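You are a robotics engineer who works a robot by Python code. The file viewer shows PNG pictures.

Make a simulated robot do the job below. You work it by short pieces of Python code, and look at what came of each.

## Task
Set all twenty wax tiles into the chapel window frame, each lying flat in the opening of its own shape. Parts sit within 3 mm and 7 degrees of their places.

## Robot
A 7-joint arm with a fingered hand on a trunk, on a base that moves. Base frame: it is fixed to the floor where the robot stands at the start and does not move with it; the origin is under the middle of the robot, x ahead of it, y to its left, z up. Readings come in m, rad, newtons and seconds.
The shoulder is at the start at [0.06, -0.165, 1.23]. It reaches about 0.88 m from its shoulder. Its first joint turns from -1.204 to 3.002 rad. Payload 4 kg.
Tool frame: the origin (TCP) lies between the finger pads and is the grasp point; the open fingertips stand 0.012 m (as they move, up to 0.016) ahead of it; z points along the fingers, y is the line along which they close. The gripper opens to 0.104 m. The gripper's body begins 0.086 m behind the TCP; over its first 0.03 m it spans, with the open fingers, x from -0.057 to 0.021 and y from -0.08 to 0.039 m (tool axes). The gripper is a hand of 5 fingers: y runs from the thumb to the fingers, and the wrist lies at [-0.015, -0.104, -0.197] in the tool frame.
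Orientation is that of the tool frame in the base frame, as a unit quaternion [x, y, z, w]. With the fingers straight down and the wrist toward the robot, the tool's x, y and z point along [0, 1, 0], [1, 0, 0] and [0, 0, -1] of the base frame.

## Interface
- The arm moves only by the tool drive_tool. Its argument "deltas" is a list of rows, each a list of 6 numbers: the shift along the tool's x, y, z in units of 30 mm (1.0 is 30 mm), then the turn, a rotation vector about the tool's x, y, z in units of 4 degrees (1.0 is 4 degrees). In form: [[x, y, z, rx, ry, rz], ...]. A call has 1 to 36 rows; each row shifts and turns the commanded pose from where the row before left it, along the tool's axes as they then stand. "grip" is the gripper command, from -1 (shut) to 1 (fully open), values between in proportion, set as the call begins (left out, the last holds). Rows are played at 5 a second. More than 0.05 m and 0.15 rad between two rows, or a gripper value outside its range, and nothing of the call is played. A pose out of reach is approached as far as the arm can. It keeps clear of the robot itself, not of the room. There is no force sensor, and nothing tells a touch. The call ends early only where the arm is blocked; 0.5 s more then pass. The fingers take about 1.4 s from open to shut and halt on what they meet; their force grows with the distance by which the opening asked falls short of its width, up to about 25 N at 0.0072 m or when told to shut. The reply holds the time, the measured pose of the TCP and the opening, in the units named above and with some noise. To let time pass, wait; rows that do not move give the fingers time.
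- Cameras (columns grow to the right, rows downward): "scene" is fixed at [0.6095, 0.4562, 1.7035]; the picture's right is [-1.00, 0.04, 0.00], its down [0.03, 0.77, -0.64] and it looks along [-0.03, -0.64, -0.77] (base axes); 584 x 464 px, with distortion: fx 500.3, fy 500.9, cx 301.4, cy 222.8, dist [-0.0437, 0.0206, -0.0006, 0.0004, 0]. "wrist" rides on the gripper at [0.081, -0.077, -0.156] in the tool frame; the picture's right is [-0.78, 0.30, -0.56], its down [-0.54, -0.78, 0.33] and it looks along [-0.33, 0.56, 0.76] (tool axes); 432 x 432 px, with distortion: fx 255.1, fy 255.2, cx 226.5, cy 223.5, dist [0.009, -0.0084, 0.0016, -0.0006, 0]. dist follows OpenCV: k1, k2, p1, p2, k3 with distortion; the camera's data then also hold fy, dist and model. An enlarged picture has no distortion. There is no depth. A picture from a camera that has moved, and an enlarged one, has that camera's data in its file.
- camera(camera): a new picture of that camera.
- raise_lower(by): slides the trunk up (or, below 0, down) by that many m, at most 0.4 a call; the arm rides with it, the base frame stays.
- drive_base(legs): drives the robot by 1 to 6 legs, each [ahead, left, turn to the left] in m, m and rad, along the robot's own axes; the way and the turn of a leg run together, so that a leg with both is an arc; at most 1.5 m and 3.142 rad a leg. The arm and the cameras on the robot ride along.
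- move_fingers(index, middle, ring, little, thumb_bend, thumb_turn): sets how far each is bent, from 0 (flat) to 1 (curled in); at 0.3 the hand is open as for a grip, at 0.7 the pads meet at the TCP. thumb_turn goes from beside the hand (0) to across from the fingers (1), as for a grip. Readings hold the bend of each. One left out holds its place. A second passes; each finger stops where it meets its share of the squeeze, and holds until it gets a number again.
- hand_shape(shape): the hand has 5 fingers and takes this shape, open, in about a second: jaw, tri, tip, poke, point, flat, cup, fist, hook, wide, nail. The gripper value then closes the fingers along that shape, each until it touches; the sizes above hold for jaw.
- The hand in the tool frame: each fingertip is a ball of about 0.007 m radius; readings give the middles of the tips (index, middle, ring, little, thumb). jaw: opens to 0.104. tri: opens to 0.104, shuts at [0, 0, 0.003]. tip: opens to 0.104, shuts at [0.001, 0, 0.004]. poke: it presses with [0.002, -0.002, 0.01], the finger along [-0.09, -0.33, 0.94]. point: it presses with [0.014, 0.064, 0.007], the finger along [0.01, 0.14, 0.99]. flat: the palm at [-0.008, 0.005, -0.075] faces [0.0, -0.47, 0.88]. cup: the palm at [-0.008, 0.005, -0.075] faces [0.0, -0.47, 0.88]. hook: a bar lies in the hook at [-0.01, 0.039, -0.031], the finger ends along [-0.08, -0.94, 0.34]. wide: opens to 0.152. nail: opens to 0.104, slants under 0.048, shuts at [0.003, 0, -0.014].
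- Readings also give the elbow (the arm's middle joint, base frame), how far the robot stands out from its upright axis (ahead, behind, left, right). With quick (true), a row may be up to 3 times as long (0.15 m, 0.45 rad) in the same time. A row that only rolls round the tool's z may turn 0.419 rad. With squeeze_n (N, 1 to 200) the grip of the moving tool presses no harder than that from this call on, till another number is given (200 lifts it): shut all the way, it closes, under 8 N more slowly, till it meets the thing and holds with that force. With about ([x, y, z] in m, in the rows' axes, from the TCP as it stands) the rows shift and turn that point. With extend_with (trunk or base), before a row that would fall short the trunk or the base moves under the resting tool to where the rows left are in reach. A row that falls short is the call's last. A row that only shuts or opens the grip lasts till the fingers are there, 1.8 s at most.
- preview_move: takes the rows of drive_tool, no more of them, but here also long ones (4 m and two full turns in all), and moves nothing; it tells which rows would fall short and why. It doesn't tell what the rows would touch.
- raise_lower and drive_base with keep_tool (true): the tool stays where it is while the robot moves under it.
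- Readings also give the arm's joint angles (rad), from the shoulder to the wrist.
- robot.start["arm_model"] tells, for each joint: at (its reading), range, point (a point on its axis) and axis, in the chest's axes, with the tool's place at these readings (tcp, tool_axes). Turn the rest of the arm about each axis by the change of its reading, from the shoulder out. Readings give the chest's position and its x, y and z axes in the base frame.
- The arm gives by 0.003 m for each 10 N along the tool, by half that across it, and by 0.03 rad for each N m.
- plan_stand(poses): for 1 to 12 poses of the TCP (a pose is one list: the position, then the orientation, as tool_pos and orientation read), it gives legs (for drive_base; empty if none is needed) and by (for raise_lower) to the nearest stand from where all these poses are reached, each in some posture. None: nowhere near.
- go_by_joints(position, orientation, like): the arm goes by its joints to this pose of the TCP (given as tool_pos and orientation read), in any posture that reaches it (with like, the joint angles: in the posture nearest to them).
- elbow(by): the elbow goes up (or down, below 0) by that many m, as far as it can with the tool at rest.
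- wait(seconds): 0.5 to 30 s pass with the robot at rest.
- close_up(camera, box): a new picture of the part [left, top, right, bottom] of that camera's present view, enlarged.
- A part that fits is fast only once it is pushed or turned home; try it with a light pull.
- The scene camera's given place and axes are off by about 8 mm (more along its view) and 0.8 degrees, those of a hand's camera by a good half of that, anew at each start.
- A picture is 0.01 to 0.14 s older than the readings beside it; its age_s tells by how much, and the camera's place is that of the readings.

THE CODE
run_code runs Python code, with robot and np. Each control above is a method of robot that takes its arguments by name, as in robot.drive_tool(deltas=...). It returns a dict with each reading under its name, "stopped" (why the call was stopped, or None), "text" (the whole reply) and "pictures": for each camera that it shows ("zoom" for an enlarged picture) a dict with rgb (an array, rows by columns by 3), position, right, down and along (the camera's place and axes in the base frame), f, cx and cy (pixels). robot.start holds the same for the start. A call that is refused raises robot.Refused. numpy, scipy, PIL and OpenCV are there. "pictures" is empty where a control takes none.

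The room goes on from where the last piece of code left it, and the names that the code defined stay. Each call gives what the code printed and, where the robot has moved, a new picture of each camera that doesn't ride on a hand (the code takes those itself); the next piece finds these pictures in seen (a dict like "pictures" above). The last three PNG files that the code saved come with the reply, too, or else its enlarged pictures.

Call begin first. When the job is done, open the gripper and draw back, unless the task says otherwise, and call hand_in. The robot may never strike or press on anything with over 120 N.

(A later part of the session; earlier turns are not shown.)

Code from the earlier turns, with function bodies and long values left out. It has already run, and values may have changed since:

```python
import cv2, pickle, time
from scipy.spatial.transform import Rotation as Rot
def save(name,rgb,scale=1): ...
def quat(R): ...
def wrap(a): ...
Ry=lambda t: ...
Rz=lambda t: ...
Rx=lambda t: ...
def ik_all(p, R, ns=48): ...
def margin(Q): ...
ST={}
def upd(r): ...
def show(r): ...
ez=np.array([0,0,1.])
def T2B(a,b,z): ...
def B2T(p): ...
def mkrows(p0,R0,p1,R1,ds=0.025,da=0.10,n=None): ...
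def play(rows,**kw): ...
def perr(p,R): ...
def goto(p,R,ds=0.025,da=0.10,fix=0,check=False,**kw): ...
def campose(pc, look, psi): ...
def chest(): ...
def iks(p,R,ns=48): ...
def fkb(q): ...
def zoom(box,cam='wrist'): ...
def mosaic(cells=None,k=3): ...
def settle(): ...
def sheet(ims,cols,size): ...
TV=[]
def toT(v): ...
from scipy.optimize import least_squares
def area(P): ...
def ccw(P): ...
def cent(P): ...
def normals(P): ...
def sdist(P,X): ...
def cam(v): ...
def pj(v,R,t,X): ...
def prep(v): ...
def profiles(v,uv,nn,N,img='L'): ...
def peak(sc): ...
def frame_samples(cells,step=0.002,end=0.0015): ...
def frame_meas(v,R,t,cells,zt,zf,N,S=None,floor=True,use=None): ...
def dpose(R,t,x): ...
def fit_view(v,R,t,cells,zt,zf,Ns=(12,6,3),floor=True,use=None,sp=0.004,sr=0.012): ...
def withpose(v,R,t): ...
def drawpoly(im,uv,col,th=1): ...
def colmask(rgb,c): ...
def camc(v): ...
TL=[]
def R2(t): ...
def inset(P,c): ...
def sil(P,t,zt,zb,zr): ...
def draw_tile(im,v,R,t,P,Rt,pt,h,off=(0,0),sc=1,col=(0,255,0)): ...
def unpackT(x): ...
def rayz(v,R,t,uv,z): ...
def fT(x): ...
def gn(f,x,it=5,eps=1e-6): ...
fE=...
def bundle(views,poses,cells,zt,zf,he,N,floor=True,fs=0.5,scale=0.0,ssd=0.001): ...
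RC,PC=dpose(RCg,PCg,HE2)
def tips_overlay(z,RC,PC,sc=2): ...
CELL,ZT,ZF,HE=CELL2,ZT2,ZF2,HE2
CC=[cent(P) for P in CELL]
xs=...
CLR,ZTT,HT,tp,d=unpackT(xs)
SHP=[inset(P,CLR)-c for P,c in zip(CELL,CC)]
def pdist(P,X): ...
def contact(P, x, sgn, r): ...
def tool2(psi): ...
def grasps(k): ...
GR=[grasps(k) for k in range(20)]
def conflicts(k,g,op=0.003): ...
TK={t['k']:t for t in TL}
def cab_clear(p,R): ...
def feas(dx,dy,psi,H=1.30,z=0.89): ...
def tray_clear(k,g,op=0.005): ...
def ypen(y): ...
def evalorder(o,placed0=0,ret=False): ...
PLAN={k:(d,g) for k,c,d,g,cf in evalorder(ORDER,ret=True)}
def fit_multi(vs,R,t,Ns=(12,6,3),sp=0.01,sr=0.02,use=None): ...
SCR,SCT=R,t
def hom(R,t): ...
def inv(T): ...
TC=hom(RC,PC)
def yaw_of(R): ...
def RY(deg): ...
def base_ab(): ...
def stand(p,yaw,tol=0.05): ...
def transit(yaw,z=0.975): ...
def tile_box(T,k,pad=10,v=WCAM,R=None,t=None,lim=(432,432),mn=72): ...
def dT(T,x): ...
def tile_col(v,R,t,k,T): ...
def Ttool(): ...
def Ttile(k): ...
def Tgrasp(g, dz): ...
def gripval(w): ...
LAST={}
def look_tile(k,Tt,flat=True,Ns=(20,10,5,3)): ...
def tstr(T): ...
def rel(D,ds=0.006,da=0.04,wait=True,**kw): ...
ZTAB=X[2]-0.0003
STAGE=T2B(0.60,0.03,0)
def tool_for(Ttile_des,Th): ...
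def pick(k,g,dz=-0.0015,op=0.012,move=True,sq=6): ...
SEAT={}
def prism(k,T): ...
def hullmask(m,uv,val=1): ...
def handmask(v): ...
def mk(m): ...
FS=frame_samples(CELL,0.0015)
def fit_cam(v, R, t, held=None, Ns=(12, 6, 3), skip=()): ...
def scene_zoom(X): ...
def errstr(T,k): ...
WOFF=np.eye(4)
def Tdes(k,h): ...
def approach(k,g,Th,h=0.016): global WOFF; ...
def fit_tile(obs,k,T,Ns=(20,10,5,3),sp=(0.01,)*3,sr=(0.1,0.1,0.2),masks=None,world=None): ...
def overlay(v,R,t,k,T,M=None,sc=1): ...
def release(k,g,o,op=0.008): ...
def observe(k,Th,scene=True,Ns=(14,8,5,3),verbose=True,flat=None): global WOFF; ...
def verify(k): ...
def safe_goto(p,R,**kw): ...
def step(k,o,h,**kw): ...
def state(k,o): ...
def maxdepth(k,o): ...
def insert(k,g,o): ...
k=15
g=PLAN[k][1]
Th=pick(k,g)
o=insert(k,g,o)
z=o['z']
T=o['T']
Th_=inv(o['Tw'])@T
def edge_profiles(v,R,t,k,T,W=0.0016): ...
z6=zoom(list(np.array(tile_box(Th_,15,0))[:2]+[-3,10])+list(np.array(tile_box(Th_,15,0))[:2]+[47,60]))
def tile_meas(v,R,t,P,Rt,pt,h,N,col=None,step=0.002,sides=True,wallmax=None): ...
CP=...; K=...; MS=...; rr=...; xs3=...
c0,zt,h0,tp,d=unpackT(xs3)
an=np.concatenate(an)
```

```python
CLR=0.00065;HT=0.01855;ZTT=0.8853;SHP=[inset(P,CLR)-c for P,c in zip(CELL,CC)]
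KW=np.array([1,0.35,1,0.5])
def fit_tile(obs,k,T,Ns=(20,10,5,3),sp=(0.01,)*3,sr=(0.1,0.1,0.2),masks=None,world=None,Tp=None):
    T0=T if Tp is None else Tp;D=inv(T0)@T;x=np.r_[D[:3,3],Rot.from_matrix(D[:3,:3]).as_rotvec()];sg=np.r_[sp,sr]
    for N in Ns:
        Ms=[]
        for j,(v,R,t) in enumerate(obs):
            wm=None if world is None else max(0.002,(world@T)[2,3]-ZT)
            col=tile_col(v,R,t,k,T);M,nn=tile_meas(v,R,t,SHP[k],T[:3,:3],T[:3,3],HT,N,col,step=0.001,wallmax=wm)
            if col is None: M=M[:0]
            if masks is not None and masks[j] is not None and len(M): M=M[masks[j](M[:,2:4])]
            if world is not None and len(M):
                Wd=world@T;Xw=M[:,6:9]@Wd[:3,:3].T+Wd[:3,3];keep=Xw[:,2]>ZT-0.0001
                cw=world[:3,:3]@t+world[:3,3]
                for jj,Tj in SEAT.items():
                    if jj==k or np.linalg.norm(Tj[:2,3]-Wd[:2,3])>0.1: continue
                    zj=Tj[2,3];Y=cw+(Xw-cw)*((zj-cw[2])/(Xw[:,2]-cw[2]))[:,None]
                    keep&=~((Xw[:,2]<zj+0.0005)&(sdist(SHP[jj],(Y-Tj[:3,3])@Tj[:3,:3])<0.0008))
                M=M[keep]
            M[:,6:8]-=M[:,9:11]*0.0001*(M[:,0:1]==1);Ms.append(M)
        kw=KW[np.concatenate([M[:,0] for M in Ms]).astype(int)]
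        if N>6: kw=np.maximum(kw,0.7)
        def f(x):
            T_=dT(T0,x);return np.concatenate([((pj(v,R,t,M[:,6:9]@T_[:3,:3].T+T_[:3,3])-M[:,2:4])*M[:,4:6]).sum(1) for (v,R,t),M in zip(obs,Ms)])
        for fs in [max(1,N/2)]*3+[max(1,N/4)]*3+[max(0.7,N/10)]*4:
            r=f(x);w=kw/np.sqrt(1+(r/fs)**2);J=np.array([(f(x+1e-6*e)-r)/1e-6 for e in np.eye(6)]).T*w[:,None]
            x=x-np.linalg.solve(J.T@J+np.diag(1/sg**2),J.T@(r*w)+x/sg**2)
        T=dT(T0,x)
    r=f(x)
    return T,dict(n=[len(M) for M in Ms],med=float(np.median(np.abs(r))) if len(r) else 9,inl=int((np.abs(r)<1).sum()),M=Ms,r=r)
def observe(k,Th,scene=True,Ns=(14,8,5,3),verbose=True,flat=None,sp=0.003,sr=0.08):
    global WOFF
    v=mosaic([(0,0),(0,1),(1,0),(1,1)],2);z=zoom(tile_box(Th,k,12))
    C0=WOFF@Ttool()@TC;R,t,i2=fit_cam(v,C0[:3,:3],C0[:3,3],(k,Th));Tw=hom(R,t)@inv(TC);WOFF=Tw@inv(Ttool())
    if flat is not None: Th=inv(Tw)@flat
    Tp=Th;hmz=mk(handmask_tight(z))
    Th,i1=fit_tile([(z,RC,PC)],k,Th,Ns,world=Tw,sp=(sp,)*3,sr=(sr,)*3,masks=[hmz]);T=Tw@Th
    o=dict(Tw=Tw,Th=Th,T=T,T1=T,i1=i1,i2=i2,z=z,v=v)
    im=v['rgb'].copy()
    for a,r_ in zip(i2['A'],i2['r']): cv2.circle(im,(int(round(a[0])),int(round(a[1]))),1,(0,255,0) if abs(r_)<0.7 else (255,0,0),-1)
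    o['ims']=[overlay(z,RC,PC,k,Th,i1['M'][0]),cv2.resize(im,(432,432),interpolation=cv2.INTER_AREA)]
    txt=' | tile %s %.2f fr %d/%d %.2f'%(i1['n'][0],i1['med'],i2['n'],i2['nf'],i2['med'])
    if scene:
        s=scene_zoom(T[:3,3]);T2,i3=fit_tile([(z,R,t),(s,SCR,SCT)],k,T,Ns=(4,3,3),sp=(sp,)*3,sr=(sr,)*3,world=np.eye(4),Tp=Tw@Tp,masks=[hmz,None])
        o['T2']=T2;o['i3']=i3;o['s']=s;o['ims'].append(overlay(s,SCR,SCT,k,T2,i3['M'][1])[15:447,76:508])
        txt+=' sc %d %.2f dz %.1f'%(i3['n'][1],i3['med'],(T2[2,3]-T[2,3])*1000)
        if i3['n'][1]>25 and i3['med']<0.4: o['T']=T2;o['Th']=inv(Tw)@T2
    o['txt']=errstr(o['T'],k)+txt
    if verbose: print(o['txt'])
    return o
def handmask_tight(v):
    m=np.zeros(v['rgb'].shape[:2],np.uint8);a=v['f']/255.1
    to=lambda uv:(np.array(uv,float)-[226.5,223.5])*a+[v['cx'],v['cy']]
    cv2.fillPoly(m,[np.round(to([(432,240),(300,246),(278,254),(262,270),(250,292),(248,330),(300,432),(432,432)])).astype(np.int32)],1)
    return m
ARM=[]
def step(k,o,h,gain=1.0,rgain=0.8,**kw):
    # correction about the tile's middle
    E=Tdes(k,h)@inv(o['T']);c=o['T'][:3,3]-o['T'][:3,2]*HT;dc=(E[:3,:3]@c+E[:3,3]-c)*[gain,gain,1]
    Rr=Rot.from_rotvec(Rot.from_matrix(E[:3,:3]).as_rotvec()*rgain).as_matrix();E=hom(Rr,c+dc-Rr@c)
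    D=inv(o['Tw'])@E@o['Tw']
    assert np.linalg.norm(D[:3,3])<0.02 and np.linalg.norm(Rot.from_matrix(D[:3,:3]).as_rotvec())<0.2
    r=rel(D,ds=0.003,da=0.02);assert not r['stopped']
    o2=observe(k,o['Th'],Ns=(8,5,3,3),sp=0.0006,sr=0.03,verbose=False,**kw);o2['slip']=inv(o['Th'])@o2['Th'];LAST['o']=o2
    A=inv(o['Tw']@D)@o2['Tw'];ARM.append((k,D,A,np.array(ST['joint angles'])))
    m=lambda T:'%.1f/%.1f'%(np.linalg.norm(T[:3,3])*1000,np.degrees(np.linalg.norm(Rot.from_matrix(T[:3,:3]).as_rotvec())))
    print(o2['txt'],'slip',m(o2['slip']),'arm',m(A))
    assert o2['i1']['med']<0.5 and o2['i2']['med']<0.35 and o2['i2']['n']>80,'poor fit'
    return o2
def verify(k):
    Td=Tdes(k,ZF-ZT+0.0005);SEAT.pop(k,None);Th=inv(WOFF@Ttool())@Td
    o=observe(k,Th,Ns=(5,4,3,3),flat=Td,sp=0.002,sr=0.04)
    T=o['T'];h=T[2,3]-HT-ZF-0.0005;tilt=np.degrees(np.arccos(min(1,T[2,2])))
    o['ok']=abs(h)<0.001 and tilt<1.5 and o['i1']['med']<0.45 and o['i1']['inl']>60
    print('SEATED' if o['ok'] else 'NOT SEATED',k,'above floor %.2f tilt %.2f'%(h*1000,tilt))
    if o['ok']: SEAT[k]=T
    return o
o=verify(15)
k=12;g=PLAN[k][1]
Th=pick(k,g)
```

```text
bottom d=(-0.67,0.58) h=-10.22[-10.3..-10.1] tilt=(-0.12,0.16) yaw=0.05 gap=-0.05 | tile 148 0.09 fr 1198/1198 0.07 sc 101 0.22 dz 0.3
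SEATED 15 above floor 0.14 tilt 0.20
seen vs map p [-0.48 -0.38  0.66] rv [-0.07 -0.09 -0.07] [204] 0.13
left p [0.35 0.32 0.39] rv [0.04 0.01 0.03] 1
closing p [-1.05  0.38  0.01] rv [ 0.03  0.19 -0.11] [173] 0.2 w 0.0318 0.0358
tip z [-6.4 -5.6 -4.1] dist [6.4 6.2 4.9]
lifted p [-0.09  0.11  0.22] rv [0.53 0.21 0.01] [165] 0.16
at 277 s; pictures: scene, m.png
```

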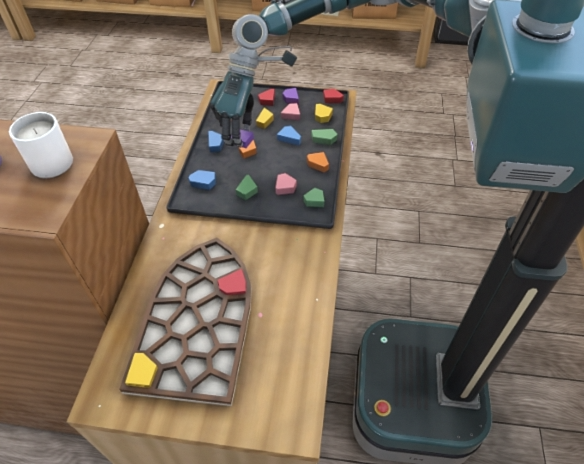

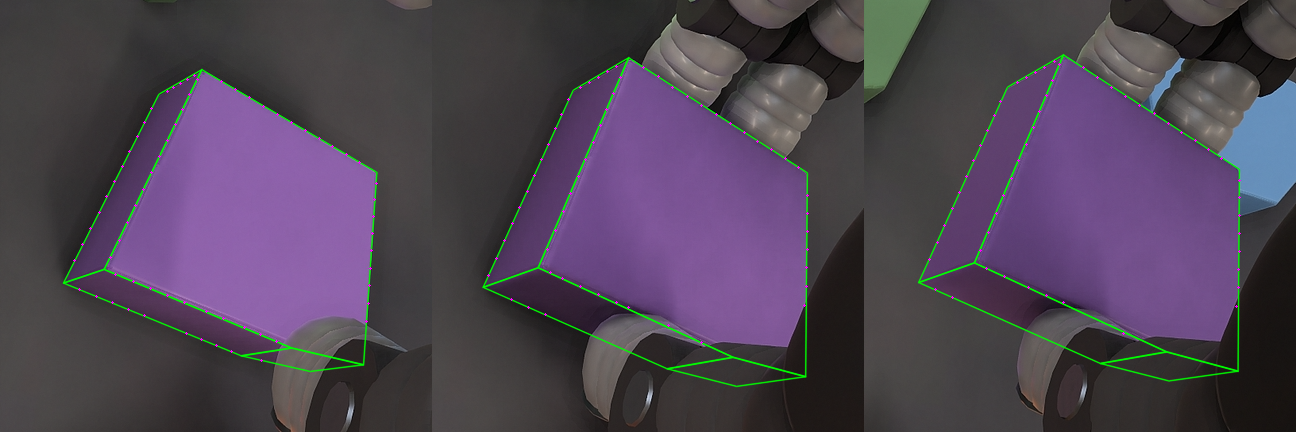

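```python
def insert(k,g,o,first=True):
    LAST['o']=o
    if first: o=step(k,o,0.006,rgain=1)
    md=maxdepth(k,o);print('max depth %.1f'%(md*1000))
    for attempt in range(4):
        for it in range(8):
            o=step(k,o,0.0024,gain=1 if it==0 else 0.8);gap,h0,h1,tl=state(k,o)
            if gap>(0.0002 if it<3 else 0.00005) and tl<1.2: break
        o=step(k,o,-min(0.0018,max(md,0.0010)),gain=0.7,rgain=0.6);gap,h0,h1,tl=state(k,o)
        if h1>-0.0003 and gap>-0.0001 and tl<1.5: o=step(k,o,-min(0.0022,max(md,0.0014)),gain=0.7,rgain=0.6);gap,h0,h1,tl=state(k,o)
        if h1<-0.0003 and tl<2.2: break
        print('not in; again')
    else: raise RuntimeError('does not go in')
    if md>0.0025:
        o=step(k,o,-min(md,0.006),gain=0.6,rgain=0.6);gap,h0,h1,tl=state(k,o);assert h1<-0.0012 and tl<2.5,'stuck'
    ims=o['ims'];o=release(k,g,o);LAST['o']=o
    save('m.png',np.hstack([ims[0],o['ims'][0],o['ims'][2]]));return o
o=approach(k,g,Th);print(ST['joint angles']);o=insert(k,g,o)
```

```text
bottom d=(0.31,0.36) h=16.81[15.9..17.6] tilt=(-1.27,-1.33) yaw=0.90 gap=-0.05 | tile 147 0.25 fr 1335/1231 0.07 sc 165 0.42 dz -0.3
[1.117, 1.049, -1.585, 1.869, 0.555, -0.935, 1.241]
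bottom d=(-0.42,-0.04) h=6.75[6.5..7.0] tilt=(-0.26,-0.67) yaw=0.09 gap=0.21 | tile 149 0.28 fr 1331/1227 0.07 sc 173 0.50 dz -0.2 slip 0.4/0.8 arm 1.3/0.1
max depth 3.7
bottom d=(-0.20,1.10) h=2.04[1.8..2.3] tilt=(0.31,0.53) yaw=-1.10 gap=-0.73 | tile 155 0.20 fr 1331/1227 0.07 sc 165 0.45 dz -0.4 slip 0.6/1.5 arm 0.7/0.2
bottom d=(-0.22,-0.17) h=2.33[2.1..2.6] tilt=(0.38,0.25) yaw=-0.64 gap=0.17 | tile 155 0.24 fr 1336/1232 0.07 sc 176 0.41 dz -0.3 slip 0.0/0.2 arm 0.6/0.5
bottom d=(0.96,0.78) h=2.68[2.7..2.7] tilt=(-0.04,-0.05) yaw=0.31 gap=-0.43 | tile 158 0.27 fr 1335/1231 0.07 sc 172 0.47 dz -0.4 slip 0.0/0.0 arm 1.3/0.5
bottom d=(-0.42,-0.41) h=2.32[2.2..2.4] tilt=(0.15,0.18) yaw=0.42 gap=0.12 | tile 156 0.21 fr 1337/1233 0.07 sc 175 0.44 dz -0.2 slip 0.3/0.6 arm 0.7/0.2
bottom d=(0.18,-0.35) h=-0.99[-1.3..-0.6] tilt=(0.41,0.67) yaw=0.09 gap=0.26 | tile 112 0.26 fr 1331/1227 0.07 sc 128 0.61 dz 0.3 slip 0.3/0.7 arm 1.0/0.3
bottom d=(-0.56,-0.41) h=-3.59[-3.7..-3.5] tilt=(-0.07,0.32) yaw=0.22 gap=0.07 | tile 110 0.24 fr 1330/1226 0.07 sc 124 0.47 dz 0.3 slip 0.2/0.2 arm 0.7/0.2
bottom d=(-0.67,0.11) h=-9.22[-9.4..-9.0] tilt=(-0.07,0.50) yaw=-0.70 gap=-0.31 | tile 129 0.14 fr 1395/1291 0.07 sc 140 0.28 dz 0.2
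NOT SEATED 12 above floor 1.14 tilt 0.50
at 297 s; pictures: scene, m.png
```

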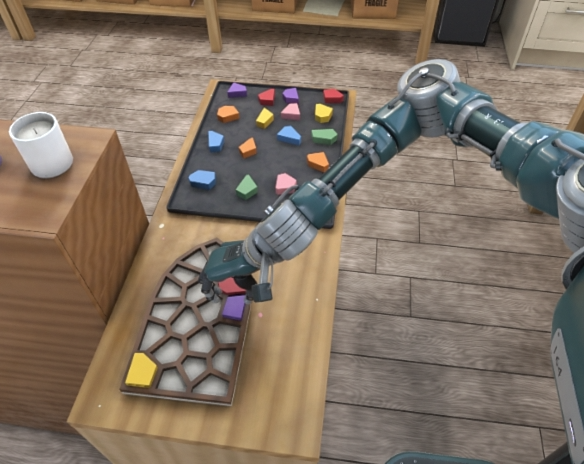

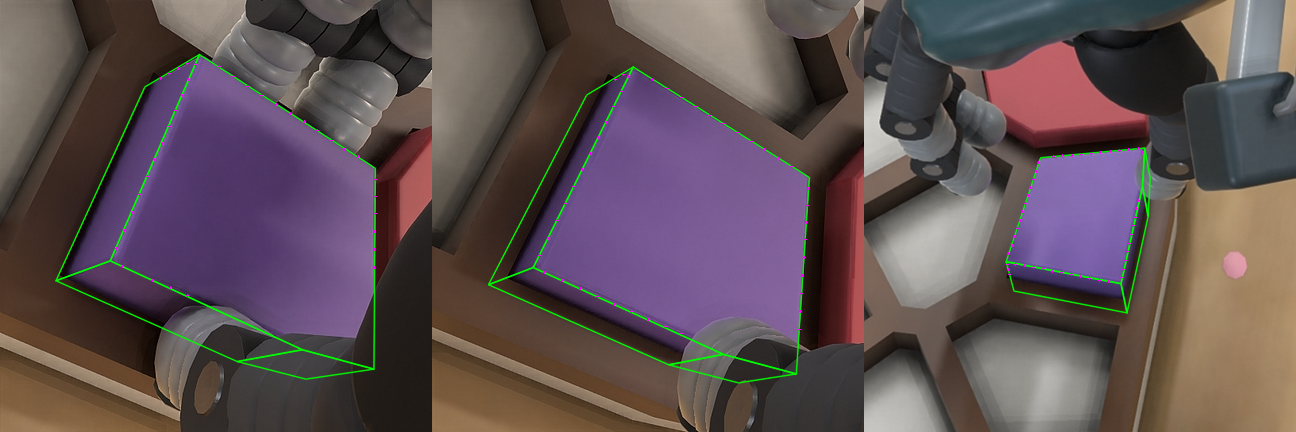

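```python
def scene_check(boxes=([120,330,217,407],[150,335,247,412],[135,280,232,357],[165,280,262,357],[158,232,255,309])):
    vs=[zoom(b,'scene') for b in boxes];x=np.zeros(3);c=np.r_[np.mean(CC,0),ZT];use=[j for j in range(20) if j not in SEAT]
    def ct(x): Q=Rz(x[2]);return Q.T@SCR,Q.T@(SCT-c-np.r_[x[:2],0])+c
    for N in (6,3):
        R,t=ct(x);Ms=[frame_meas(v,R,t,CELL,ZT,ZF,N,FS,True,use) for v in vs]
        f=lambda x:np.concatenate([((pj(v,*ct(x),M[:,8:11])-M[:,4:6])*M[:,6:8]).sum(1) for v,M in zip(vs,Ms)])
        x=least_squares(f,x,loss='cauchy',f_scale=0.7,x_scale=[1e-3,1e-3,5e-3]).x
    print('frame shift mm,deg',x[:2]*1000,np.degrees(x[2]),len(f(x)),np.median(np.abs(f(x))));return ct(x)
R_,t_=scene_check()
z=o['z'];C=o['Tw']@TC
for nm,obs in (('wrist',[(z,C[:3,:3],C[:3,3])]),('scene',[(o['s'],R_,t_)]),('both',[(z,C[:3,:3],C[:3,3]),(o['s'],R_,t_)])):
    T,i=fit_tile(obs,12,Tdes(12,ZF-ZT+0.0005),(5,4,3,3),sp=(0.002,)*3,sr=(0.04,)*3,world=np.eye(4));M=np.vstack(i['M'])
    print(nm,errstr(T,12),i['n'],i['med'],[(int(kk),int(e),int(((M[:,0]==kk)&(M[:,1]==e)).sum()),round(float(np.median(i['r'][(M[:,0]==kk)&(M[:,1]==e)])),2)) for kk,e in np.unique(M[:,:2],axis=0)])
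save('m.png',np.hstack([cv2.resize(z['rgb'],(700,700),interpolation=cv2.INTER_CUBIC),cv2.resize(o['s']['rgb'][130:330,190:390],(700,700),interpolation=cv2.INTER_CUBIC)]))
```

```text
frame shift mm,deg [-0.0105  0.0066] -0.006358746622879909 3451 0.10225632517035627
wrist bottom d=(-0.61,-0.03) h=-9.38[-9.6..-9.2] tilt=(-0.10,0.48) yaw=-0.73 gap=-0.25 [129] 0.13733700728531065 [(0, 2, 26, 0.0), (0, 3, 35, -0.0), (1, 0, 26, -0.09), (1, 4, 34, -0.11), (3, 4, 8, 0.3)]
scene bottom d=(-0.52,-0.63) h=-10.49[-11.0..-10.0] tilt=(-0.70,0.74) yaw=-0.65 gap=-0.12 [139] 0.10493944438709489 [(0, 2, 30, -0.03), (0, 3, 35, 0.07), (1, 0, 31, 0.22), (1, 4, 34, 0.02), (3, 2, 3, 2.28), (3, 4, 6, -0.42)]
both bottom d=(-0.65,0.07) h=-9.27[-9.5..-9.1] tilt=(-0.10,0.50) yaw=-0.70 gap=-0.29 [129, 140] 0.2732315960676088 [(0, 2, 56, 0.15), (0, 3, 70, 0.01), (1, 0, 56, 0.28), (1, 4, 68, -0.33), (3, 2, 3, 2.48), (3, 4, 16, 0.03)]
at 297 s; pictures: m.png
```

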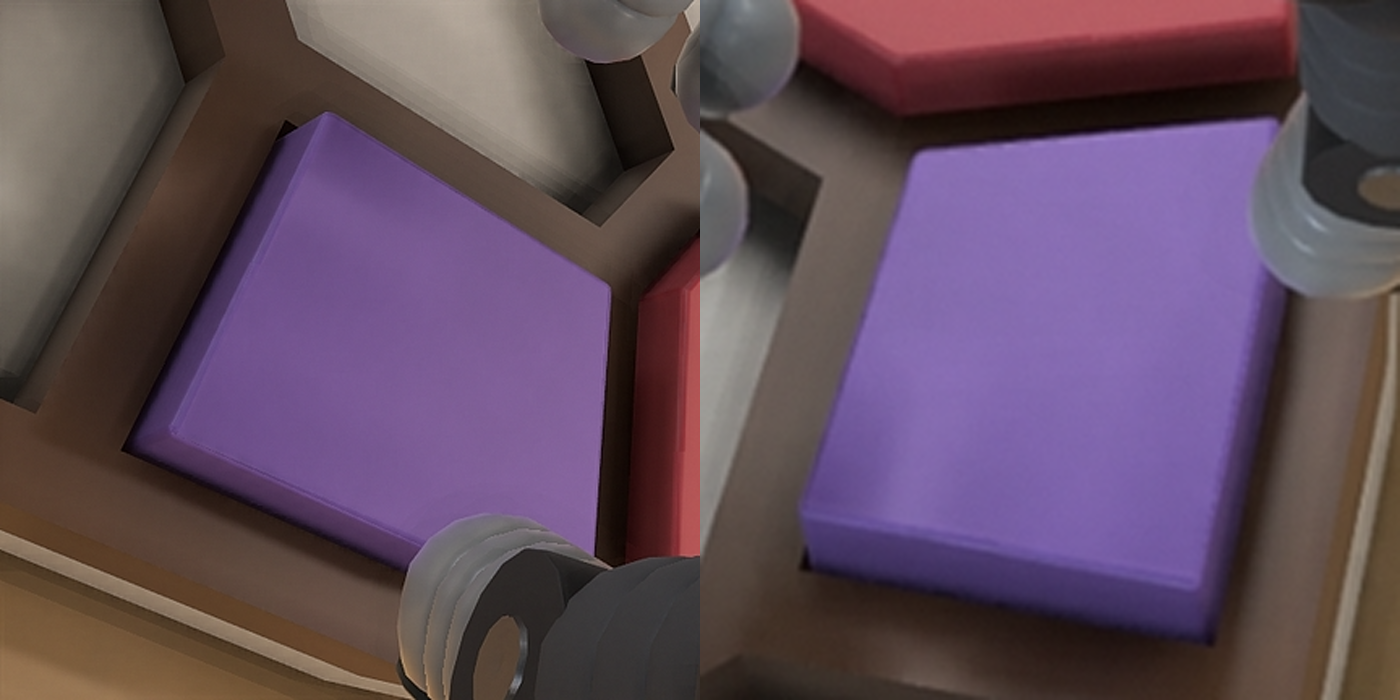

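```python
def fit_tile(obs,k,T,Ns=(20,10,5,3),sp=(0.01,)*3,sr=(0.1,0.1,0.2),masks=None,world=None,Tp=None):
    T0=T if Tp is None else Tp;D=inv(T0)@T;nO=len(obs)
    x=np.r_[D[:3,3],Rot.from_matrix(D[:3,:3]).as_rotvec(),0,np.zeros(nO)];sg=np.r_[sp,sr,0.00003,[0.00015]*nO]
    for N in Ns:
        Ms=[]
        for j,(v,R,t) in enumerate(obs):
            wm=None if world is None else max(0.002,(world@T)[2,3]-ZT)
            col=tile_col(v,R,t,k,T);M,nn=tile_meas(v,R,t,SHP[k],T[:3,:3],T[:3,3],HT,N,col,step=0.001,wallmax=wm)
            if col is None: M=M[:0]
            if masks is not None and masks[j] is not None and len(M): M=M[masks[j](M[:,2:4])]
            if world is not None and len(M):
                Wd=world@T;Xw=M[:,6:9]@Wd[:3,:3].T+Wd[:3,3];keep=Xw[:,2]>ZT-0.0001
                cw=world[:3,:3]@t+world[:3,3]
                for jj,Tj in SEAT.items():
                    if jj==k or np.linalg.norm(Tj[:2,3]-Wd[:2,3])>0.1: continue
                    zj=Tj[2,3];Y=cw+(Xw-cw)*((zj-cw[2])/(Xw[:,2]-cw[2]))[:,None]
                    keep&=~((Xw[:,2]<zj+0.0005)&(sdist(SHP[jj],(Y-Tj[:3,3])@Tj[:3,:3])<0.0008))
                M=M[keep]
            M[:,6:8]-=M[:,9:11]*0.0001*(M[:,0:1]==1);Ms.append(M)
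        kw=KW[np.concatenate([M[:,0] for M in Ms]).astype(int)]
        if N>6: kw=np.maximum(kw,0.7)
        def f(x):
            T_=dT(T0,x);o=[]
            for j,((v,R,t),M) in enumerate(zip(obs,Ms)):
                X=M[:,6:9].copy();X[:,:2]+=M[:,9:11]*(x[6]+x[7+j]*(M[:,0:1]==1))
                o.append(((pj(v,R,t,X@T_[:3,:3].T+T_[:3,3])-M[:,2:4])*M[:,4:6]).sum(1))
            return np.concatenate(o)
        for fs in [max(1,N/2)]*3+[max(1,N/4)]*3+[max(0.7,N/10)]*4:
            r=f(x);w=kw/np.sqrt(1+(r/fs)**2);J=np.array([(f(x+1e-6*e)-r)/1e-6 for e in np.eye(len(x))]).T*w[:,None]
            x=x-np.linalg.solve(J.T@J+np.diag(1/sg**2),J.T@(r*w)+x/sg**2)
        T=dT(T0,x)
    r=f(x)
    return T,dict(n=[len(M) for M in Ms],med=float(np.median(np.abs(r))) if len(r) else 9,inl=int((np.abs(r)<1).sum()),M=Ms,r=r,x=x)
def verify(k):
    Td=Tdes(k,ZF-ZT+0.0006);SEAT.pop(k,None);Th=inv(WOFF@Ttool())@Td
    o=observe(k,Th,Ns=(5,4,3,3),flat=Td,sp=0.002,sr=0.04)
    T=o['T'];h=T[2,3]-Td[2,3];tilt=np.degrees(np.arccos(min(1,T[2,2])))
    C=o['Tw']@TC;Tf,i=fit_tile([(o['z'],C[:3,:3],C[:3,3]),(o['s'],SCR,SCT)],k,Td,(5,4,3),sp=(0.002,0.002,0.00002),sr=(0.0003,0.0003,0.04),world=np.eye(4))
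    gap=-sdist(CELL[k],prism(k,Tf)).max()
    o['ok']=abs(h)<0.0016 and tilt<1.6 and i['med']<0.4 and i['inl']>70 and gap>-0.0004
    print('SEATED' if o['ok'] else 'NOT SEATED',k,'above floor %.2f tilt %.2f | flat fit gap %.2f med %.2f inl %d'%(h*1000,tilt,gap*1000,i['med'],i['inl']))
    if o['ok']: SEAT[k]=Tf
    return o
o=verify(12)
for j in (0,15): SEAT[j]=hom(Rz(np.arctan2(SEAT[j][1,0],SEAT[j][0,0])),np.r_[SEAT[j][:2,3],ZF+HT+0.0006])
def setdown(k,g1,Th,y1,y2,where=None):
    where=STAGE if where is None else where
    transit(y2);stand(where,y2)
    th2=TK[k]['th']+np.radians(y2-y1);Td=lambda h:hom(Rz(th2),np.r_[where[:2],ZTAB+HT+0.0006+h])
    Th,info=look_tile(k,Th,flat=False,Ns=(14,8,5,3));assert info['med']<0.45
    Tg=Td(0.035)@inv(Th);assert safe_goto(Tg[:3,3],Tg[:3,:3]) is not None
    for h in (0.006,0.0):
        rel(inv(Ttool())@Td(h)@inv(Th),ds=0.005 if h else 0.002)
        Th,info=look_tile(k,Th,flat=False,Ns=(14,8,5,3))
    upd(robot.drive_tool(deltas=[[0]*6],grip=gripval(g1['w']+0.012)));settle()
    T2,info=look_tile(k,Th,flat=False,Ns=(14,8,5,3));Tw=Ttool()@T2;print('set down',tstr(inv(Th)@T2),tstr(Tw),info['n'],round(info['med'],2))
    TK[k].update(xy=Tw[:2,3].copy(),th=np.arctan2(Tw[1,0],Tw[0,0]),z=ZTAB+HT+0.0006,staged=True)
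    rel(hom(np.eye(3),[0,0,-0.05]),ds=0.008)
def ontray(): return {j for j in range(20) if j not in SEAT and not TK[j].get('staged')}
def regrasp_plan(k):
    g=PLAN[k][1];aT=B2T(np.r_[TK[k]['xy'],0])[0];hi=100 if aT>0.8 else 115;best=None
    for g1 in GR[k]:
        if not g1['rim'] or g1['tcf']&ontray() or not -60<=g1['pk']<=hi: continue
        for y2 in range(-50,111,5):
            y3=np.degrees(wrap(np.radians(g['ps']+y2-g1['pk'])+TK[k]['th']))
            if not -50<=y3<=110: continue
            c=g1['cost']+ypen(g1['pk'])+0.02*(abs(y2-35)+abs(y3-35))+0.0002*((y2-35)**2+(y3-35)**2)
            if best is None or c<best[0]: best=(c,g1,y2,y3)
    print('regrasp',k,'pick',round(best[1]['pk']),'cost',round(best[1]['cost']),np.round(best[1]['an']),'put',best[2],'again',round(best[3]));return best[1:3]
def fetch(k,dz=-0.0015):
    d,g=PLAN[k]
    if not d and not TK[k].get('staged'):
        g1,y2=regrasp_plan(k);Th=pick(k,g1,dz=-0.002);setdown(k,g1,Th,g1['pk'],y2)
    elif not TK[k].get('staged'): assert not g['tcf']&ontray()
    return g,pick(k,g,dz=dz)
assert o['ok']
k=11;g,Th=fetch(k)
```

```text
bottom d=(-0.66,0.11) h=-9.19[-9.4..-9.0] tilt=(-0.20,0.43) yaw=-0.70 gap=-0.29 | tile 129 0.14 fr 1396/1292 0.07 sc 141 0.27 dz 0.4
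SEATED 12 above floor 1.07 tilt 0.47 | flat fit gap 0.05 med 0.37 inl 253
regrasp 11 pick -59 cost 23 [-13. -13. -12.] put 85 again -17
seen vs map p [-2.11 -0.19  0.6 ] rv [-0.09 -0.06  0.03] [236] 0.09
left p [0.04 0.26 0.49] rv [-0.02  0.01 -0.12] 0
closing p [-1.78 -0.56 -0.24] rv [-0.22  0.21  0.35] [213] 0.11 w 0.043 0.0503
tip z [-4.8 -5.  -4.8] dist [6.5 7.1 5.5]
lifted p [-0.25  0.05 -0.34] rv [-1.17 -0.59  0.19] [211] 0.1
set down p [-0.05  0.36 -1.77] rv [-0.28 -0.08  0.17] p [596.16 -70.36 878.88] rv [-0.27 -0.25 34.23] [220] 0.17
goto err [ 0.001  -0.0035 -0.0026] [ 0.0011 -0.0017  0.0036] .211, 0.937, -1.611, 1.948, 0.578, -1.262, 1.527]
elbow: [0.2838, -0.2544, 1.2227]
joints allow a turn about the tool's z of: [1.92, -3.84]
trunk travel left (down, up): [-0.794, 0.116]
robot x, y, heading: [0.092, 0.2139, -0.169]
stands out: [0.605, 0.24, 0.24, 0.498]
chest position: [0.0972, 0.2079, 1.2988]
chest axes: [[0.9858, -0.1682, -0.0022], [0.1682, 0.9857, 0.003], [0.0016, -0.0034, 1.0]]
seen vs map p [-0.19  1.15 -0.27] rv [-0.17  0.07  0.09] [224] 0.27
left p [ 0.72 -0.35  0.37] rv [ 0.01  0.03 -0.15] 0
closing p [-0.61  0.64 -0.25] rv [-0.04 -0.36 -0.02] [185] 0.15 w 0.0391 0.0437
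tip z [-5.5 -4.8 -4.2] dist [5.8 6.5 5.1]
lifted p [-0.11  0.04  0.19] rv [ 0.67 -0.28 -0.38] [183] 0.17
at 348 s; pictures: scene, m.png
```

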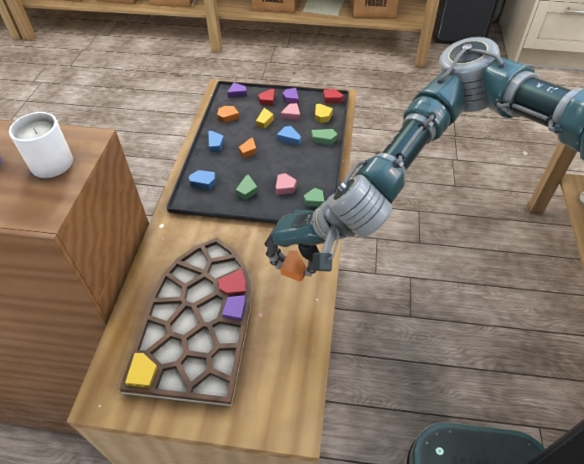

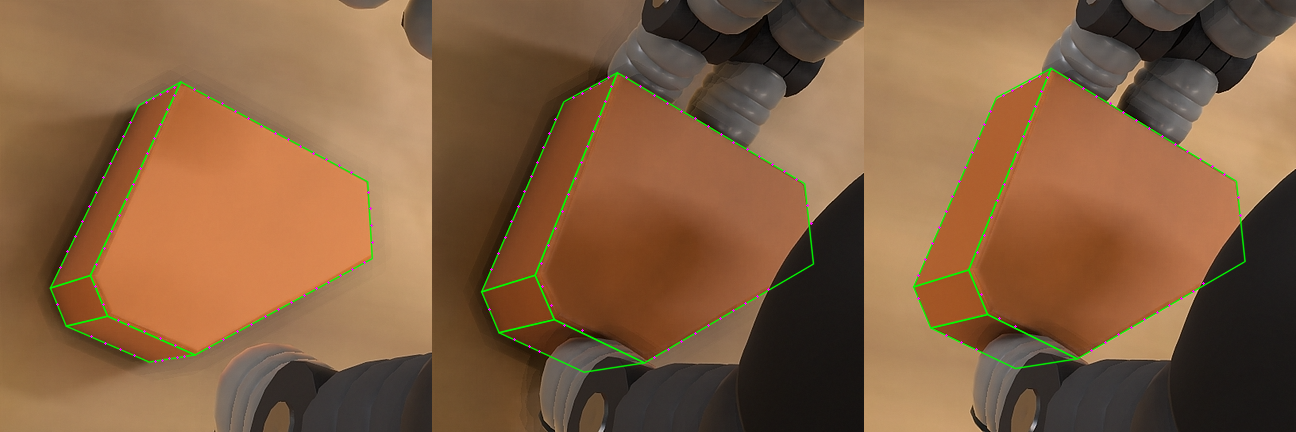

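```python
o=approach(k,g,Th);print(ST['joint angles']);o=insert(k,g,o)
def recheck(j,o):
    C=o['Tw']@TC;z=zoom(tile_box(inv(o['Tw'])@SEAT[j],j,12));s=scene_zoom(SEAT[j][:3,3])
    T,i=fit_tile([(z,C[:3,:3],C[:3,3]),(s,SCR,SCT)],j,SEAT[j],(5,4,3,3),sp=(0.002,)*3,sr=(0.04,)*3,world=np.eye(4),masks=[mk(handmask(z)),None])
    print('recheck',j,errstr(T,j),i['n'],round(i['med'],2),i['x'][6:]*1000);return T
recheck(12,o);recheck(15,o)
```

```text
bottom d=(-1.51,-1.19) h=16.61[16.2..17.1] tilt=(-0.83,0.33) yaw=-1.07 gap=-1.35 | tile 163 0.14 fr 1125/1109 0.07 sc 64 0.14 dz 0.4
[1.131, 0.901, -1.557, 1.791, 0.597, -1.531, 1.913]
bottom d=(0.80,-0.72) h=5.60[5.0..6.4] tilt=(-0.87,1.40) yaw=1.37 gap=-0.96 | tile 163 0.15 fr 1110/1091 0.08 sc 70 0.14 dz 0.2 slip 0.6/2.1 arm 1.4/0.2
max depth 4.4
bottom d=(0.31,1.65) h=2.37[2.2..2.5] tilt=(-0.29,0.03) yaw=0.54 gap=-1.06 | tile 171 0.14 fr 1094/1079 0.08 sc 102 0.16 dz 0.1 slip 0.5/0.6 arm 1.6/0.3
bottom d=(-0.53,-0.59) h=2.09[1.9..2.2] tilt=(0.27,-0.15) yaw=-0.62 gap=-0.24 | tile 171 0.16 fr 1107/1094 0.08 sc 107 0.17 dz 0.2 slip 0.3/1.2 arm 1.4/0.6
bottom d=(0.58,0.46) h=2.27[2.2..2.4] tilt=(-0.19,0.12) yaw=-1.25 gap=-0.53 | tile 164 0.17 fr 1085/1072 0.08 sc 76 0.15 dz 0.3 slip 0.1/0.7 arm 0.9/0.5
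bottom d=(-0.86,-1.10) h=2.81[2.6..3.1] tilt=(0.57,0.23) yaw=0.01 gap=-0.75 | tile 168 0.14 fr 1107/1092 0.09 sc 105 0.18 dz 0.2 slip 0.4/0.7 arm 1.4/0.2
bottom d=(0.12,0.22) h=2.28[2.1..2.4] tilt=(0.28,-0.06) yaw=0.34 gap=0.33 | tile 167 0.17 fr 1099/1084 0.09 sc 97 0.15 dz 0.2 slip 0.0/0.0 arm 0.5/0.4
bottom d=(-0.35,0.34) h=-1.09[-1.2..-0.9] tilt=(0.30,0.24) yaw=1.73 gap=-0.32 | tile 123 0.19 fr 1101/1086 0.09 sc 52 0.25 dz -0.0 slip 0.5/1.5 arm 0.9/0.3
bottom d=(-0.57,-0.09) h=-4.44[-4.6..-4.2] tilt=(-0.32,0.28) yaw=0.23 gap=0.05 | tile 121 0.15 fr 1114/1099 0.08 sc 15 0.19 dz 0.0 slip 0.2/0.3 arm 0.5/0.5
bottom d=(-0.16,0.34) h=-10.14[-10.4..-10.0] tilt=(0.13,0.47) yaw=0.62 gap=0.10 | tile 156 0.12 fr 1190/1166 0.07 sc 43 0.13 dz 0.1
SEATED 11 above floor 0.12 tilt 0.49 | flat fit gap 0.21 med 0.15 inl 196
recheck 12 bottom d=(-0.26,-0.22) h=-10.66[-10.8..-10.5] tilt=(0.38,0.07) yaw=-0.43 gap=0.22 [34, 97] 0.15 [-0.0077 -0.0115 -0.0383]
recheck 15 bottom d=(-0.63,0.62) h=-10.04[-10.8..-9.4] tilt=(0.84,-0.90) yaw=0.92 gap=-0.32 [40, 0] 0.24 [-0.0006 -0.0313  0.    ]
at 365 s; pictures: scene, m.png
```

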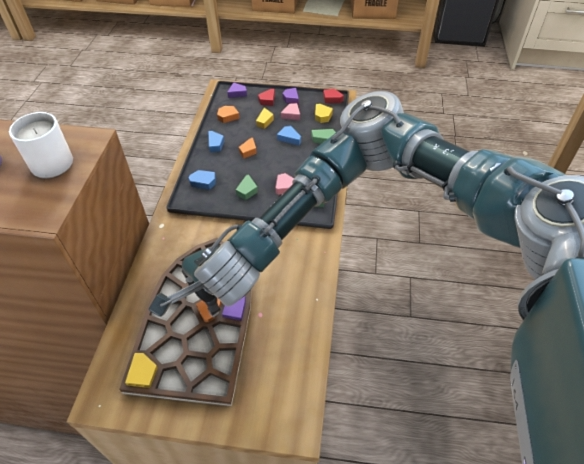

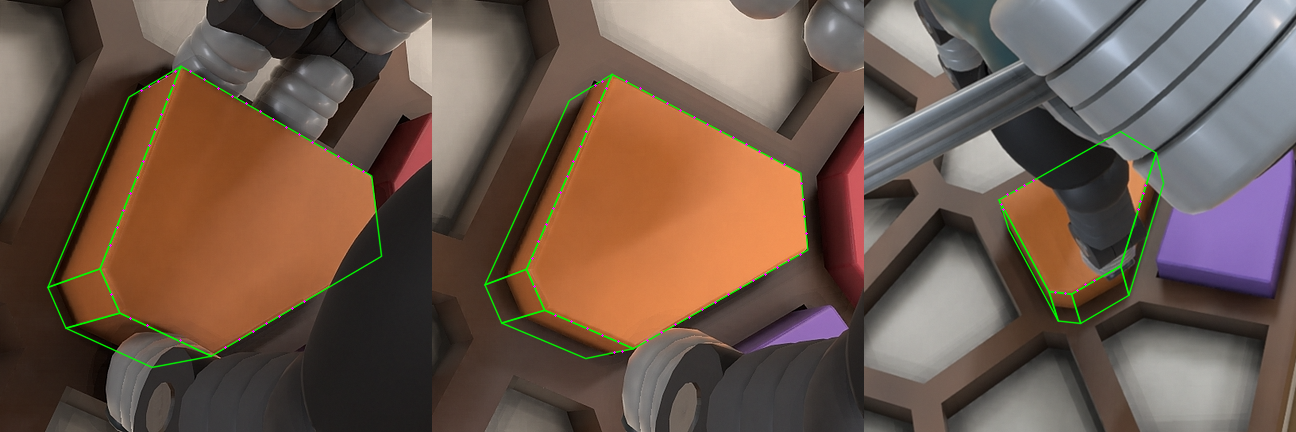

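```python
for kk,D,A,q in ARM: print(kk,'cmd',tstr(D),' err',tstr(A),q[:3])
def insert(k,g,o,first=True):
    LAST['o']=o
    if first: o=step(k,o,0.006,gain=0.9,rgain=0.9)
    md=maxdepth(k,o);print('max depth %.1f'%(md*1000))
    for attempt in range(4):
        for it in range(8):
            o=step(k,o,0.0024,gain=0.6,rgain=0.6);gap,h0,h1,tl=state(k,o)
            if gap>(0.0002 if it<3 else 0.00005) and tl<1.2: break
        o=step(k,o,-min(0.0018,max(md,0.0010)),gain=0.5,rgain=0.5);gap,h0,h1,tl=state(k,o)
        if h1>-0.0003 and gap>-0.0001 and tl<1.5: o=step(k,o,-min(0.0022,max(md,0.0014)),gain=0.5,rgain=0.5);gap,h0,h1,tl=state(k,o)
        if h1<-0.0003 and tl<2.2: break
        print('not in; again')
    else: raise RuntimeError('does not go in')
    if md>0.0025:
        o=step(k,o,-min(md,0.006),gain=0.5,rgain=0.5);gap,h0,h1,tl=state(k,o);assert h1<-0.0012 and tl<2.5,'stuck'
    ims=o['ims'];o=release(k,g,o);LAST['o']=o
    save('m.png',np.hstack([ims[0],o['ims'][0],o['ims'][2]]));return o
def goto(p,R,ds=0.025,da=0.10,fix=0,check=False,**kw):
    p=np.array(p,float);r=play(mkrows(ST['p'],ST['R'],p,R,ds,da)+[[0]*6]*2,**kw);e,a=perr(p,R)
    if np.linalg.norm(e)>0.007 or np.linalg.norm(a)>0.03: print('goto err',e,a,ST['joint angles'])
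    return r
k=16;g,Th=fetch(k)
```

```text
12 cmd p [-0.7   0.04 10.9 ] rv [1.57 0.94 0.91]  err p [-0.08 -0.86 -1.02] rv [ 0.07 -0.12 -0.02] [ 1.108  1.038 -1.585]
12 cmd p [0.06 0.61 4.38] rv [0.57 0.08 0.08]  err p [ 0.4  -0.31  0.56] rv [-0.01 -0.16 -0.12] [ 1.103  1.028 -1.587]
12 cmd p [-0.72  0.21 -0.39] rv [-0.47 -0.16 -0.88]  err p [-0.55 -0.07  0.09] rv [0.02 0.32 0.37] [ 1.101  1.035 -1.587]
12 cmd p [ 0.27  0.07 -0.09] rv [-0.26 -0.26 -0.52]  err p [ 1.04  0.8  -0.26] rv [-0.13 -0.1  -0.45] [ 1.1    1.035 -1.587]
12 cmd p [-0.78 -0.62  0.28] rv [0.05 0.02 0.25]  err p [-0.48 -0.49  0.11] rv [-0.06  0.06  0.22] [ 1.096  1.038 -1.585]
12 cmd p [0.33 0.2  4.11] rv [-0.13 -0.06  0.25]  err p [-0.28  0.76 -0.6 ] rv [ 0.12  0.01 -0.23] [ 1.117  1.031 -1.616]
12 cmd p [ 0.21 -0.27  2.65] rv [-0.45 -0.16  0.05]  err p [-0.4  -0.54  0.13] rv [-0.04 -0.17 -0.05] [ 1.105  1.031 -1.616]
11 cmd p [ 1.9  -0.27 10.53] rv [ 0.54  0.7  -1.08]  err p [1.17 0.68 0.09] rv [-0.19 -0.06  0.06] [ 1.112  0.895 -1.559]
11 cmd p [-0.69 -0.95  3.11] rv [0.04 1.31 1.1 ]  err p [ 0.68 -1.45 -0.23] rv [-0.06 -0.13  0.23] [ 1.127  0.897 -1.585]
11 cmd p [-0.9   1.11 -0.04] rv [0.19 0.13 0.43]  err p [-1.3   0.5   0.21] rv [ 0.36  0.14 -0.42] [ 1.124  0.908 -1.581]
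11 cmd p [ 0.67 -0.27 -0.29] rv [-0.12 -0.21 -0.5 ]  err p [ 0.82 -0.18  0.16] rv [-0.22 -0.1   0.49] [ 1.126  0.901 -1.583]
11 cmd p [-0.63  0.07 -0.15] rv [ 0.1   0.16 -1.  ]  err p [-1.15  0.79 -0.14] rv [ 0.   -0.15 -0.03] [ 1.124  0.911 -1.583]
11 cmd p [ 1.06 -0.56  0.43] rv [-0.49 -0.07 -0.  ]  err p [ 0.44 -0.23  0.12] rv [ 0.11  0.16 -0.34] [ 1.124  0.906 -1.585]
11 cmd p [-0.18  0.05  4.09] rv [-0.13 -0.12  0.2 ]  err p [ 0.38 -0.3  -0.74] rv [ 0.21  0.13 -0.15] [ 1.117  0.904 -1.587]
11 cmd p [0.02 0.28 3.35] rv [-0.24  0.03  1.03]  err p [-0.44 -0.18 -0.1 ] rv [-0.17 -0.38  0.21] [ 1.11   0.89  -1.587]
regrasp 16 pick 1 cost 21 [-13. -13.  26.] put -50 again 109
seen vs map p [0.62 0.47 0.29] rv [ 0.01  0.04 -0.2 ] [232] 0.06
left p [ 0.91  0.26 -0.24] rv [0.04 0.08 0.38] 1
closing p [3.25 3.64 2.43] rv [ 2.12 -0.47 18.56] [66] 0.15 w 0.0242 0.0351
tip z [-8.5 -8.  -9. ] dist [7.1 8.  1.6]
lifted p [-7.87  1.72 -4.8 ] rv [-8.36 -8.45  6.38] [151] 0.27
set down p [-0.04  0.68 -1.28] rv [ 1.04  1.68 -3.09] p [595.65 -71.06 879.09] rv [ 0.53  0.01 38.88] [236] 0.12
seen vs map p [-0.75 -0.92 -0.06] rv [ 0.01 -0.04 -0.26] [233] 0.06
left p [-0.12  1.17  0.57] rv [-0.01 -0.01  0.08] 0
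closing p [  8.74  -0.4  -15.72] rv [12.91 -4.23  3.41] [133] 0.21 w 0.0266 0.031
tip z [ 5.5  8.  16.8] dist [0.7 0.8 6.8]
lifted p [ 2.27  1.2  -5.01] rv [-7.67  1.66 -1.67] [160] 0.29
at 421 s; pictures: scene, m.png
```

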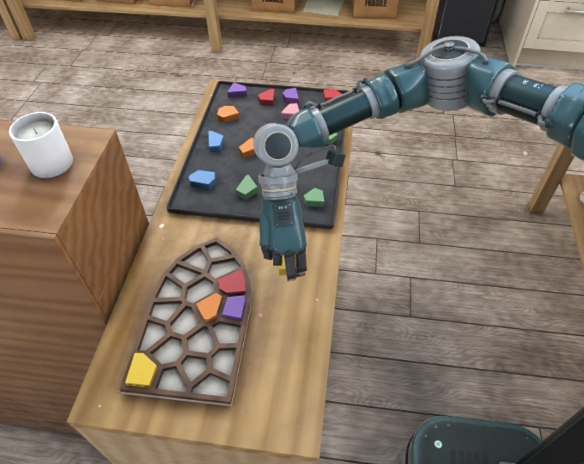

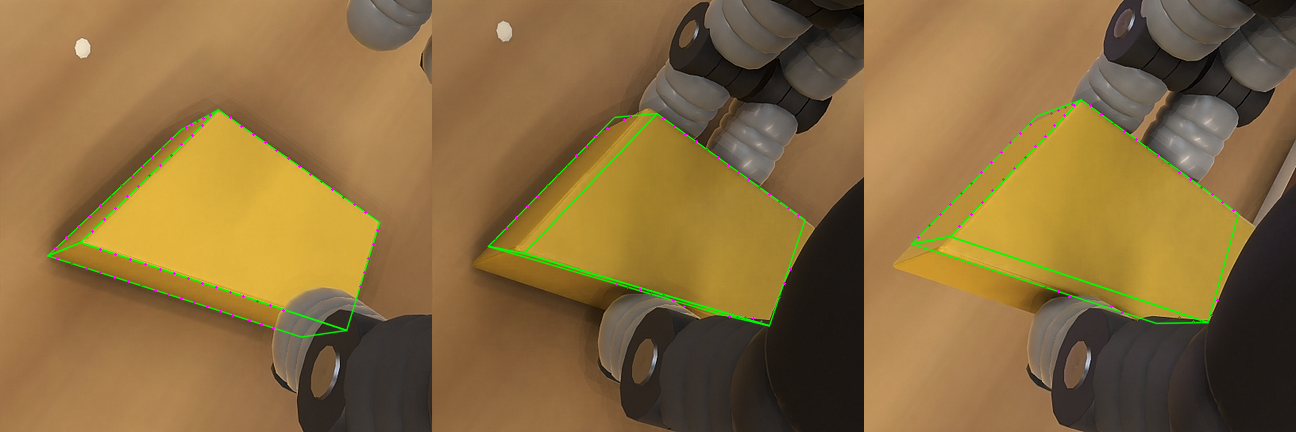

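```python
def tipinfo(k,T):
    tips=(inv(T)@np.c_[ST['fingertips'],np.ones(5)].T).T[[0,1,4],:3];return tips[:,2],pdist(SHP[k],tips)
def robust_hand(k,Tn,z=None,wide=False):
    if z is None: z=zoom(tile_box(Tn,k,16))
    hm=[mk(handmask_tight(z))];res=[]
    Ty=lambda dx,dy,a:hom(np.eye(3),[dx,dy,0])@Tn@hom(Rz(np.radians(a)),[0,0,0])
    starts=[(0,0,0),(0,-0.002,0),(0,0.002,0),(0.003,-0.001,0),(-0.003,-0.001,0),(0,-0.001,6),(0,-0.001,-6)]
    if wide: starts+=[(dx,-0.001,a) for dx in(-0.005,0,0.005) for a in(-20,-13,-7,7,13,20)]
    for s in starts:
        T,i=fit_tile([(z,RC,PC)],k,Ty(*s),(12,7),sp=(0.004,0.004,0.0004),sr=(0.015,0.015,0.3),masks=hm,Tp=Tn)
        T,i=fit_tile([(z,RC,PC)],k,T,(5,3),sp=(0.003,)*3,sr=(0.06,)*3,masks=hm)
        res.append(((np.exp(-(i['r']/0.8)**2)).sum(),T,i))
    res.sort(key=lambda x:-x[0]);sc,T,i=res[0];i['scores']=[int(r[0]) for r in res]
    LAST['im']=overlay(z,RC,PC,k,T,i['M'][0]);LAST['z']=z
    tz,td=tipinfo(k,T);i['ok']=bool(tz.max()<-0.0005 and tz.min()>-0.011 and td.max()<0.0088 and td.min()>0.003 and i['med']<0.45 and sc>80)
    i['txt']='score %s med %.2f tip z %s dist %s'%(i['scores'][:4],i['med'],np.round(tz*1000,1),np.round(td*1000,1))
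    if not i['ok'] and not wide: return robust_hand(k,Tn,z,True)
    return T,i
Tn=inv(Tgrasp(g,-0.0015)@hom(np.eye(3),[0,0.002,0]))
Th,i=robust_hand(k,Tn,wide=True);print(tstr(inv(Tn)@Th),i['txt'],i['ok'],i['scores'])
save('m.png',LAST['im'],1.5)
```

```text
p [-0.46 -0.89 -0.94] rv [ 1.05 -0.53  0.92] score [162, 162, 162, 162] med 0.09 tip z [-5.3 -4.2 -3.2] dist [6.2 6.6 4.4] True [162, 162, 162, 162, 162, 162, 162, 162, 162, 162, 142, 129, 111, 111, 111, 73, 62, 55, 31, 25, 23, 20, 17, 9, 1]
at 421 s; pictures: m.png
```

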